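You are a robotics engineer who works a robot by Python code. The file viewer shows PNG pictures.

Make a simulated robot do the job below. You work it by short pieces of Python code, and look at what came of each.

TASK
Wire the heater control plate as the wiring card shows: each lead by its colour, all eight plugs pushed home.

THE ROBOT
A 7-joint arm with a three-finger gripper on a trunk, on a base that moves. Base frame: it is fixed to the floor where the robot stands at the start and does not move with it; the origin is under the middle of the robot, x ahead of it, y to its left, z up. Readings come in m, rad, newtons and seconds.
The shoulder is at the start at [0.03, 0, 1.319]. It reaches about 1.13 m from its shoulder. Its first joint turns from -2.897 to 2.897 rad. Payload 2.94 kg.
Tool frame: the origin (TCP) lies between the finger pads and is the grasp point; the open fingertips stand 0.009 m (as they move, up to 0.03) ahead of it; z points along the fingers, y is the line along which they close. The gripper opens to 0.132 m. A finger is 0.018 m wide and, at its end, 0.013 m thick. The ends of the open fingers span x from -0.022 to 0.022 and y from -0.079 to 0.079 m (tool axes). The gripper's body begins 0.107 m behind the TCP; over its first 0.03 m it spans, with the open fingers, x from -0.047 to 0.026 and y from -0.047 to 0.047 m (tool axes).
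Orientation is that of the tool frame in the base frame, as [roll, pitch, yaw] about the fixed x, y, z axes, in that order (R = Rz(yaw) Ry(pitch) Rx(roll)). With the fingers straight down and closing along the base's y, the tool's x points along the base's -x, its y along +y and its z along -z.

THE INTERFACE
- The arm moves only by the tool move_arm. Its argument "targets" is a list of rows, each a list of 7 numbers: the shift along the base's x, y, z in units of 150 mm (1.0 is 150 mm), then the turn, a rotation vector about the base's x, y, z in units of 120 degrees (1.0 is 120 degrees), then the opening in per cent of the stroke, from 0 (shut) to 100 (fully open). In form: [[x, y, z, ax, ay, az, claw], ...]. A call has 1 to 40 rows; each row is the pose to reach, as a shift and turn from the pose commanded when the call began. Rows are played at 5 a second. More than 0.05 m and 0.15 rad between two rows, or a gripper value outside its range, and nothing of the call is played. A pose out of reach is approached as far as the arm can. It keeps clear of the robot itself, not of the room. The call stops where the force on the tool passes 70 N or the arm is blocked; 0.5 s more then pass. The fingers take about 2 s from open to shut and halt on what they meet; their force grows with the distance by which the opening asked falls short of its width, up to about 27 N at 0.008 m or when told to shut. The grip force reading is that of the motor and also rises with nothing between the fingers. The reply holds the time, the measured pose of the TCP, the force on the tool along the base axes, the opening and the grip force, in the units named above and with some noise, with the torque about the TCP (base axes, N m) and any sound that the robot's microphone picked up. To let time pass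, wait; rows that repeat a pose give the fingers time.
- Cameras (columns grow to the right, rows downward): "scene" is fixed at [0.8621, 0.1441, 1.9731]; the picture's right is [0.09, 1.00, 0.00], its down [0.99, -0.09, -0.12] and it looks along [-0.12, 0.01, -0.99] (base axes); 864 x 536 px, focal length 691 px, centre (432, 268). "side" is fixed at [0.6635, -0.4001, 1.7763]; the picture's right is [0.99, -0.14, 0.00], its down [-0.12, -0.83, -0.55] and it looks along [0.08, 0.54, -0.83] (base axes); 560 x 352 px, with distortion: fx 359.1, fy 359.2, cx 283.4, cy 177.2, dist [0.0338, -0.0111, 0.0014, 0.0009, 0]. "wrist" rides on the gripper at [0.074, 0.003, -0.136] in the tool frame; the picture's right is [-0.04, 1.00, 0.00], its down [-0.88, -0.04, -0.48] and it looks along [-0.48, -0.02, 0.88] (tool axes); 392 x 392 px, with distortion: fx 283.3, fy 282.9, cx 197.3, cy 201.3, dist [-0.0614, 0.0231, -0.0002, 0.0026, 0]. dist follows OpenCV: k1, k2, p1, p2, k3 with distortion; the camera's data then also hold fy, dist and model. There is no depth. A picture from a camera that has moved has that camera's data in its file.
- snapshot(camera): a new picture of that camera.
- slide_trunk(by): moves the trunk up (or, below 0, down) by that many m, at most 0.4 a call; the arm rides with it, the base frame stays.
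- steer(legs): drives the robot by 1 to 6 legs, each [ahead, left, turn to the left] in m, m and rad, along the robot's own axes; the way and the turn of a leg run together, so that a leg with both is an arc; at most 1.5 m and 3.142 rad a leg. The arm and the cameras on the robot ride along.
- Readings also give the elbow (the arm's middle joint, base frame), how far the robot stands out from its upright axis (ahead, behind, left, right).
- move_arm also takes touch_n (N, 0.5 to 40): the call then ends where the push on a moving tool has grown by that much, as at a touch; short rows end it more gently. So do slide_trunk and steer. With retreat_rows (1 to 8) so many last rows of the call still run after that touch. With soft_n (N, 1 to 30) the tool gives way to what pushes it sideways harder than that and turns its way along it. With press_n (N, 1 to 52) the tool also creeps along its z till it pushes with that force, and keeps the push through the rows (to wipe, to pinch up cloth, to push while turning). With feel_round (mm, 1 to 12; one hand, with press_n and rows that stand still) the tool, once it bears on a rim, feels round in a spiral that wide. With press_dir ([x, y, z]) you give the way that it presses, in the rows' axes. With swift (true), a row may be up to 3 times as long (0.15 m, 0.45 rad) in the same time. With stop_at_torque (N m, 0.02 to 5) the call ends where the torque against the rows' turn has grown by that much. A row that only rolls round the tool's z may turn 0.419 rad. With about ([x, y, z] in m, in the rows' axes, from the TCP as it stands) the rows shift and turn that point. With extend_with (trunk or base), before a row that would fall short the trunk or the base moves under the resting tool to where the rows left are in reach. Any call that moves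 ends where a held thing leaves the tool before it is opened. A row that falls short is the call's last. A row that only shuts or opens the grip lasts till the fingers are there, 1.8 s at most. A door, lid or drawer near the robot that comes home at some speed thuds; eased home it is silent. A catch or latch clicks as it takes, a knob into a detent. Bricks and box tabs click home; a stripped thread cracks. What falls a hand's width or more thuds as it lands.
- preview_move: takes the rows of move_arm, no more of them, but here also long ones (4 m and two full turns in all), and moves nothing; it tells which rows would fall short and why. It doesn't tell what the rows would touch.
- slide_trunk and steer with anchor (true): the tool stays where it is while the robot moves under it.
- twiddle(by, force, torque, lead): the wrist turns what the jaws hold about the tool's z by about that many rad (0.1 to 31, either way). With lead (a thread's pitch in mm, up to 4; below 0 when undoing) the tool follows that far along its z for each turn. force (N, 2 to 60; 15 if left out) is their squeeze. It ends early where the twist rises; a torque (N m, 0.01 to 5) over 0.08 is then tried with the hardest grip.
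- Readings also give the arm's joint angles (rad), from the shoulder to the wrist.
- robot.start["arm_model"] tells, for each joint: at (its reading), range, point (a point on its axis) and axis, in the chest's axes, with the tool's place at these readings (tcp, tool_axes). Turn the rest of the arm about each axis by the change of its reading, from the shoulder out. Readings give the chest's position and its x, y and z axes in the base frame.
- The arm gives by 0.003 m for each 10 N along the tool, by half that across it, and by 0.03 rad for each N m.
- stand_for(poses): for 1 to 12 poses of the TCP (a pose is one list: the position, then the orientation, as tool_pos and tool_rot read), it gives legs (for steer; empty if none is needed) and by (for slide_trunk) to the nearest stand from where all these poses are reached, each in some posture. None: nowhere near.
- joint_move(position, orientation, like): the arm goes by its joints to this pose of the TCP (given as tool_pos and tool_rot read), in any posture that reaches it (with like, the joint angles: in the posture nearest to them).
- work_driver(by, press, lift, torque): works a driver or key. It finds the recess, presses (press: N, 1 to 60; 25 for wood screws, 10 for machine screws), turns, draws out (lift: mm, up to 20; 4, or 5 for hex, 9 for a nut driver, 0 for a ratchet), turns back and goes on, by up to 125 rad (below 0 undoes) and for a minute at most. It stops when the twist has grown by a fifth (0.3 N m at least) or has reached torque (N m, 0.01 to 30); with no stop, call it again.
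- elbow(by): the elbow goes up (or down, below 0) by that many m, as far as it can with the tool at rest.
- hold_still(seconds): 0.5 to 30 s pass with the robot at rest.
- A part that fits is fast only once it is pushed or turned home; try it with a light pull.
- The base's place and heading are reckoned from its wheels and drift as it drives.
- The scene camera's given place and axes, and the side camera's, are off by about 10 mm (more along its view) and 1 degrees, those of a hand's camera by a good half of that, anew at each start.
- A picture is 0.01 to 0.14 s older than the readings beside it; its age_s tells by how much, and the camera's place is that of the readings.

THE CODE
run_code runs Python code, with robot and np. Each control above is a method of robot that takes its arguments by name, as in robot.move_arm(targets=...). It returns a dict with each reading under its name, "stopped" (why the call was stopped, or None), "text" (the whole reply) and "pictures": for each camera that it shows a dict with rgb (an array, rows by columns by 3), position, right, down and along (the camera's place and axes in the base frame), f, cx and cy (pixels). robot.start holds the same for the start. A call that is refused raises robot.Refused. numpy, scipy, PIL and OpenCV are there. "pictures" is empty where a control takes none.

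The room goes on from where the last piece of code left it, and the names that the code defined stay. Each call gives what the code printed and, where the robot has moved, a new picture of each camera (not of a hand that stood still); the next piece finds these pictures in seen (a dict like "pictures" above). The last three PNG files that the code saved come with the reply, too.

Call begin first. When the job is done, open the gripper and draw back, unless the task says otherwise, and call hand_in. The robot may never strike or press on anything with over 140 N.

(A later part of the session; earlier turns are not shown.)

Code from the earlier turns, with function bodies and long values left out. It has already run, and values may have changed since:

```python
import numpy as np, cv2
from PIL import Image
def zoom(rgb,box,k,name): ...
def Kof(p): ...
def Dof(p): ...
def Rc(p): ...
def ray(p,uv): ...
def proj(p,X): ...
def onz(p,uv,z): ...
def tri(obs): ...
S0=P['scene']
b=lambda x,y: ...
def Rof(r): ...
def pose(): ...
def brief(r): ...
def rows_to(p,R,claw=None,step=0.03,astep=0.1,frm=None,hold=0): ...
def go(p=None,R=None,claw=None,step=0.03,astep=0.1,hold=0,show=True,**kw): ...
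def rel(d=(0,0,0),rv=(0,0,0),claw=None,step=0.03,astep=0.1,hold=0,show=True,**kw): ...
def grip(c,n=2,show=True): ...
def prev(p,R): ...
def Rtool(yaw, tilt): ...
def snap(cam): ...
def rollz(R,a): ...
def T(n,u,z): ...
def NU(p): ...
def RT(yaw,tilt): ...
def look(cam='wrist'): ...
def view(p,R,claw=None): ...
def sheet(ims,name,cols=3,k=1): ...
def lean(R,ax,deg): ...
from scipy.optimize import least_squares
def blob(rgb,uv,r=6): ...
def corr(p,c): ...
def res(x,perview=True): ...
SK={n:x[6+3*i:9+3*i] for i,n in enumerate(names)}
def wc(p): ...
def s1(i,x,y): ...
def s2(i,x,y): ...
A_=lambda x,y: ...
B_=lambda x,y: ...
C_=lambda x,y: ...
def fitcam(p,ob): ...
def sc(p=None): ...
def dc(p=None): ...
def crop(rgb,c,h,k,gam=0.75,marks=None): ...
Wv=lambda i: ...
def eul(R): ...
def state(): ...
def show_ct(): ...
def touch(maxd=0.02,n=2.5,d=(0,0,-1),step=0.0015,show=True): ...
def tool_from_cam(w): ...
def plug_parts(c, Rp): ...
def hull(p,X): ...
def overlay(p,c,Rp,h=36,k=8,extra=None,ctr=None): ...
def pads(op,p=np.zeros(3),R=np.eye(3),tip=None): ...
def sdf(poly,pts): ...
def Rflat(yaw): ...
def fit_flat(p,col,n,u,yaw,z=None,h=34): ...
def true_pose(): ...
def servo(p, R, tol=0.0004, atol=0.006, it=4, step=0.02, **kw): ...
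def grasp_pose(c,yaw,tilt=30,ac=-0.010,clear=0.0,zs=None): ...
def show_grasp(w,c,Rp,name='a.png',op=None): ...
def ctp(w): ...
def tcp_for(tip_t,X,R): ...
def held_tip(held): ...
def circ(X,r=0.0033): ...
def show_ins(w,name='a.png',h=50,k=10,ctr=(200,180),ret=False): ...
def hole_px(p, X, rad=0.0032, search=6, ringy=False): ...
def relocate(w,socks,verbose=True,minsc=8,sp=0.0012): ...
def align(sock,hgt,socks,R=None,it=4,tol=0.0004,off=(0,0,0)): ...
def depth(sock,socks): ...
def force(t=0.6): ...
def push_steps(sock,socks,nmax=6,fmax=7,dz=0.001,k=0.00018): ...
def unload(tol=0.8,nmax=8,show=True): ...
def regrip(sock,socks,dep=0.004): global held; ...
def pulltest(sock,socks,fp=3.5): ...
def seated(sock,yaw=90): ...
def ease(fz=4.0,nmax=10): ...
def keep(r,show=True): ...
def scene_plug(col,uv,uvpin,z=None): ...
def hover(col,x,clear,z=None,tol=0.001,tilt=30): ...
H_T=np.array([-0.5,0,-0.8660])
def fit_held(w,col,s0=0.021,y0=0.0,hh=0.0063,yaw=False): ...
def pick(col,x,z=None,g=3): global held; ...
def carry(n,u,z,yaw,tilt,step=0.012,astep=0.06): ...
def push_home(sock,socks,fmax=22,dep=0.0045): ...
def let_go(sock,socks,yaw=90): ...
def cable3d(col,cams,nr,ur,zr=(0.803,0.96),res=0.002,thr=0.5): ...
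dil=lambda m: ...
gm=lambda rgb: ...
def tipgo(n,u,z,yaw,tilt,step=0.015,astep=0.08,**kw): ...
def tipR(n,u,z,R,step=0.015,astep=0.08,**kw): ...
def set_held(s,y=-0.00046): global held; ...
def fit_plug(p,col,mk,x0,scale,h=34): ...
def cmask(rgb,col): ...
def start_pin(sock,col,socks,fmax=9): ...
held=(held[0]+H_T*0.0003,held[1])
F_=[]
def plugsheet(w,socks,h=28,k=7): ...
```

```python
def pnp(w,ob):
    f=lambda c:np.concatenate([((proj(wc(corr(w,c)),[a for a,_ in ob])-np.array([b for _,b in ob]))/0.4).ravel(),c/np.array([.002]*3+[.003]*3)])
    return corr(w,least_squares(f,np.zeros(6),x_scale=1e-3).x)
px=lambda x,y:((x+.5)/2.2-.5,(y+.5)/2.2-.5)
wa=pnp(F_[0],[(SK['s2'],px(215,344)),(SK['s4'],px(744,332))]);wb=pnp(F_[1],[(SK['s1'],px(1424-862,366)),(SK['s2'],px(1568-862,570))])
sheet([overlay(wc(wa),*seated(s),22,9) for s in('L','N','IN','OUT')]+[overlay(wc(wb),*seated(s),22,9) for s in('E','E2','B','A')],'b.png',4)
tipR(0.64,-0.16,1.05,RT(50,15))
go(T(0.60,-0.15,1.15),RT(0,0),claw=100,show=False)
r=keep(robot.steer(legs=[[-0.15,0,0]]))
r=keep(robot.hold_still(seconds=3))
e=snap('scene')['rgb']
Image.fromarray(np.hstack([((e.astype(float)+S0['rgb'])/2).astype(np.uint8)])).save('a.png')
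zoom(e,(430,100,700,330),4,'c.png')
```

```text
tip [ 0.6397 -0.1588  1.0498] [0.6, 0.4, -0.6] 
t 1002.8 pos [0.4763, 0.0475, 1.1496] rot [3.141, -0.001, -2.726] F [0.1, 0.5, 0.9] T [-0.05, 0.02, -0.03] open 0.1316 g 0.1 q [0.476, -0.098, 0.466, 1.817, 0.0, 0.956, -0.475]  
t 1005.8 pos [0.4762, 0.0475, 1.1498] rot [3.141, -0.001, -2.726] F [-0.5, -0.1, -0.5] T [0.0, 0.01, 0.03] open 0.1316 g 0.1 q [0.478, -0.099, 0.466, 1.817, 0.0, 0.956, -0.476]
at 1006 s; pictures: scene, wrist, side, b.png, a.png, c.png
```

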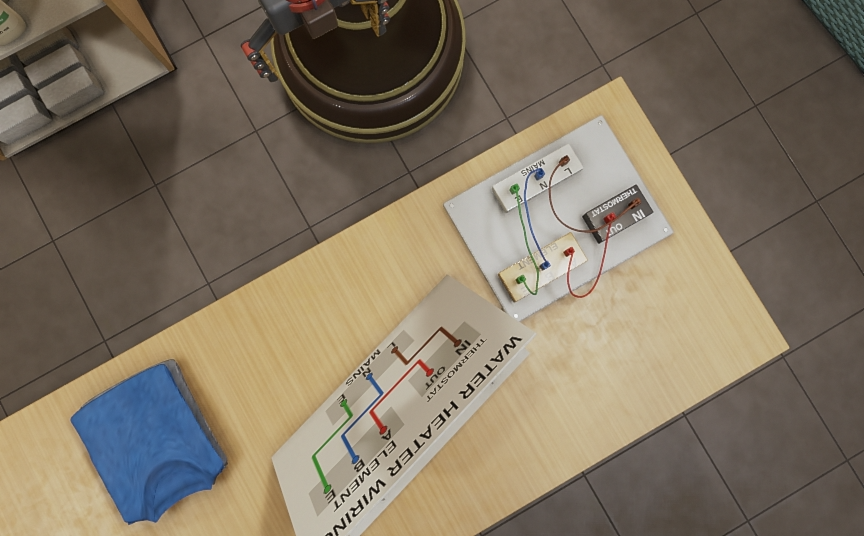

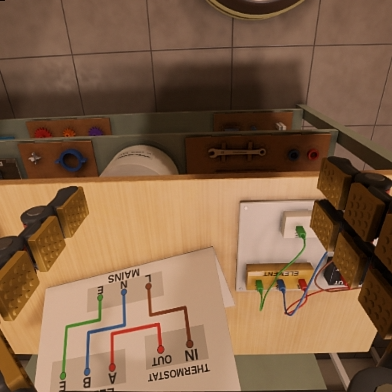

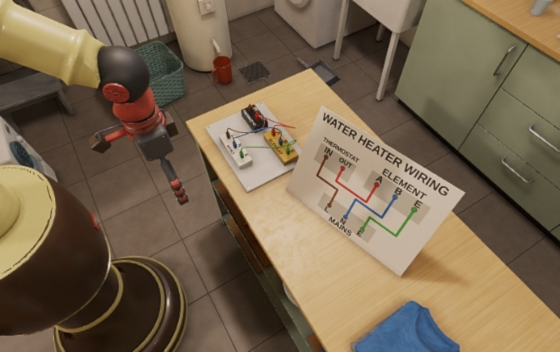

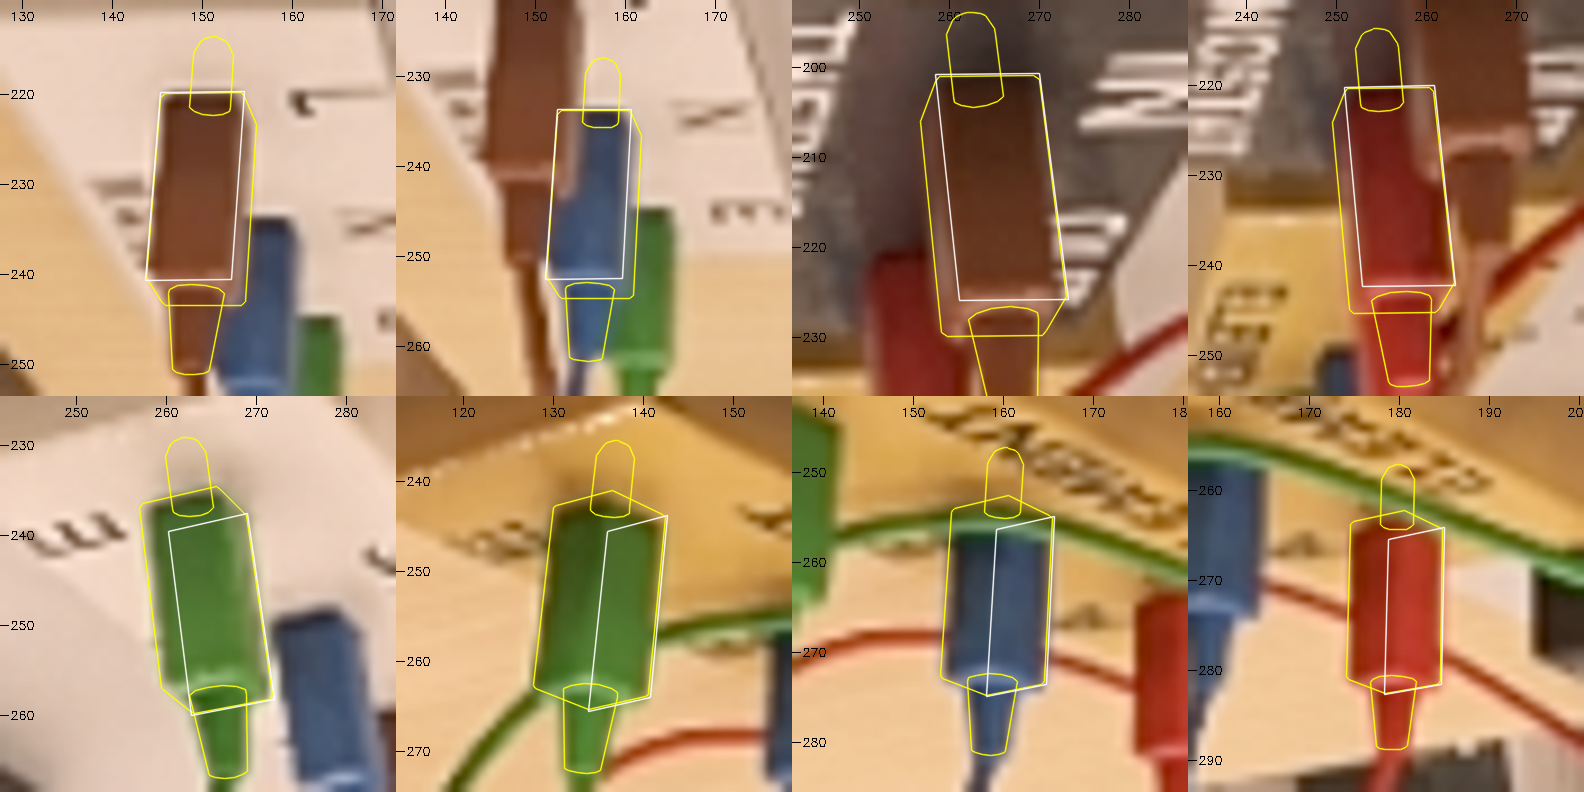

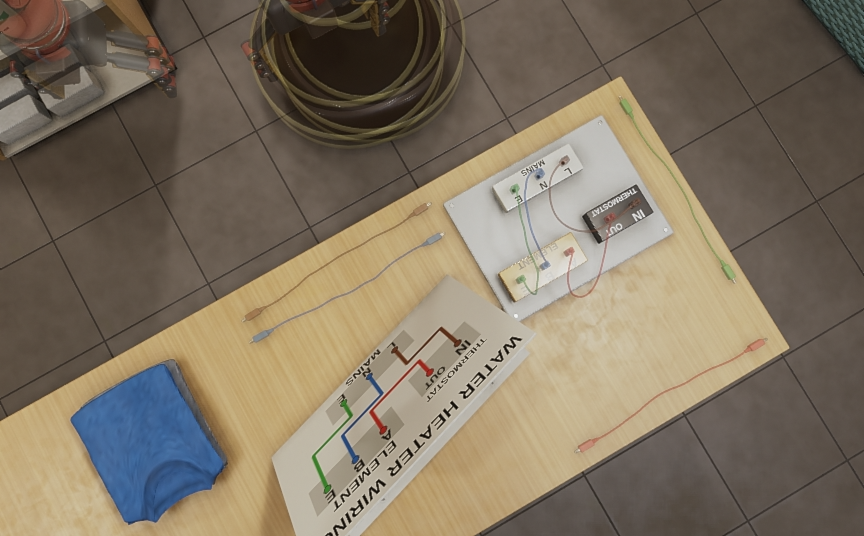

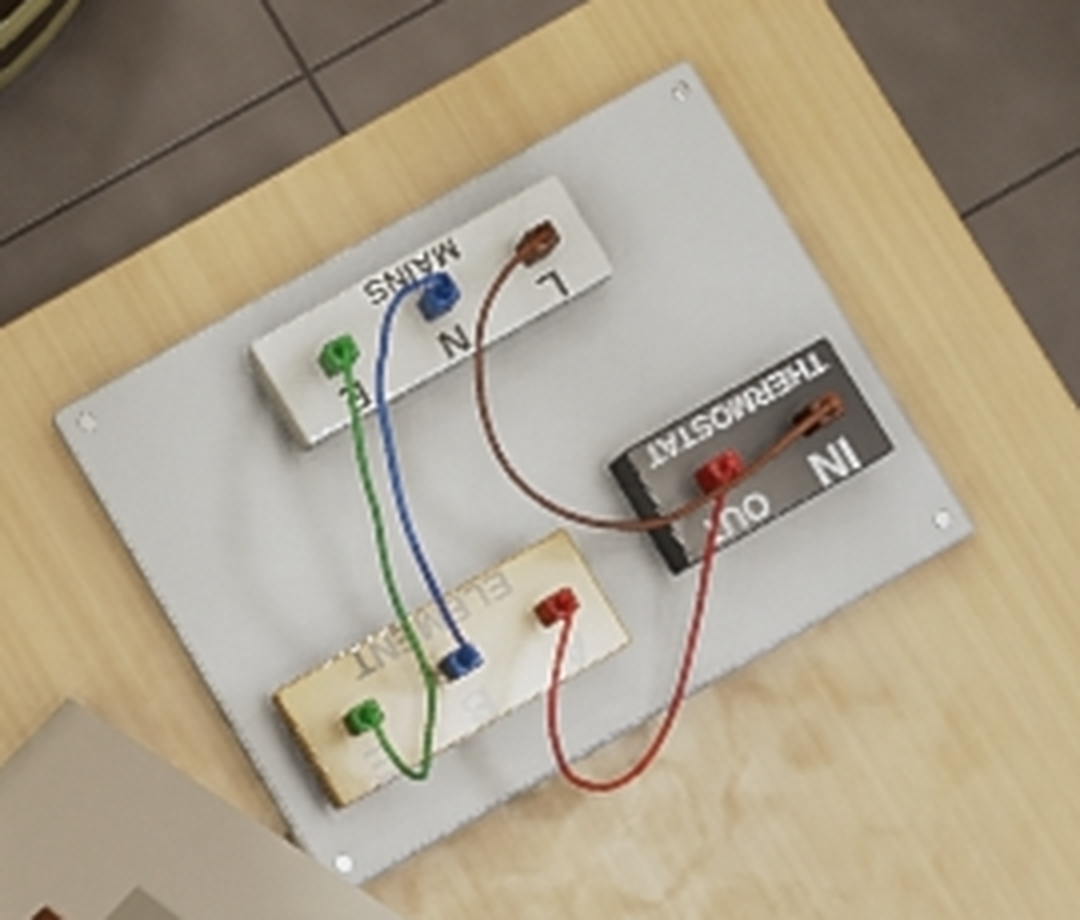

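Request:
hand_in()

```text
Handed in.
```

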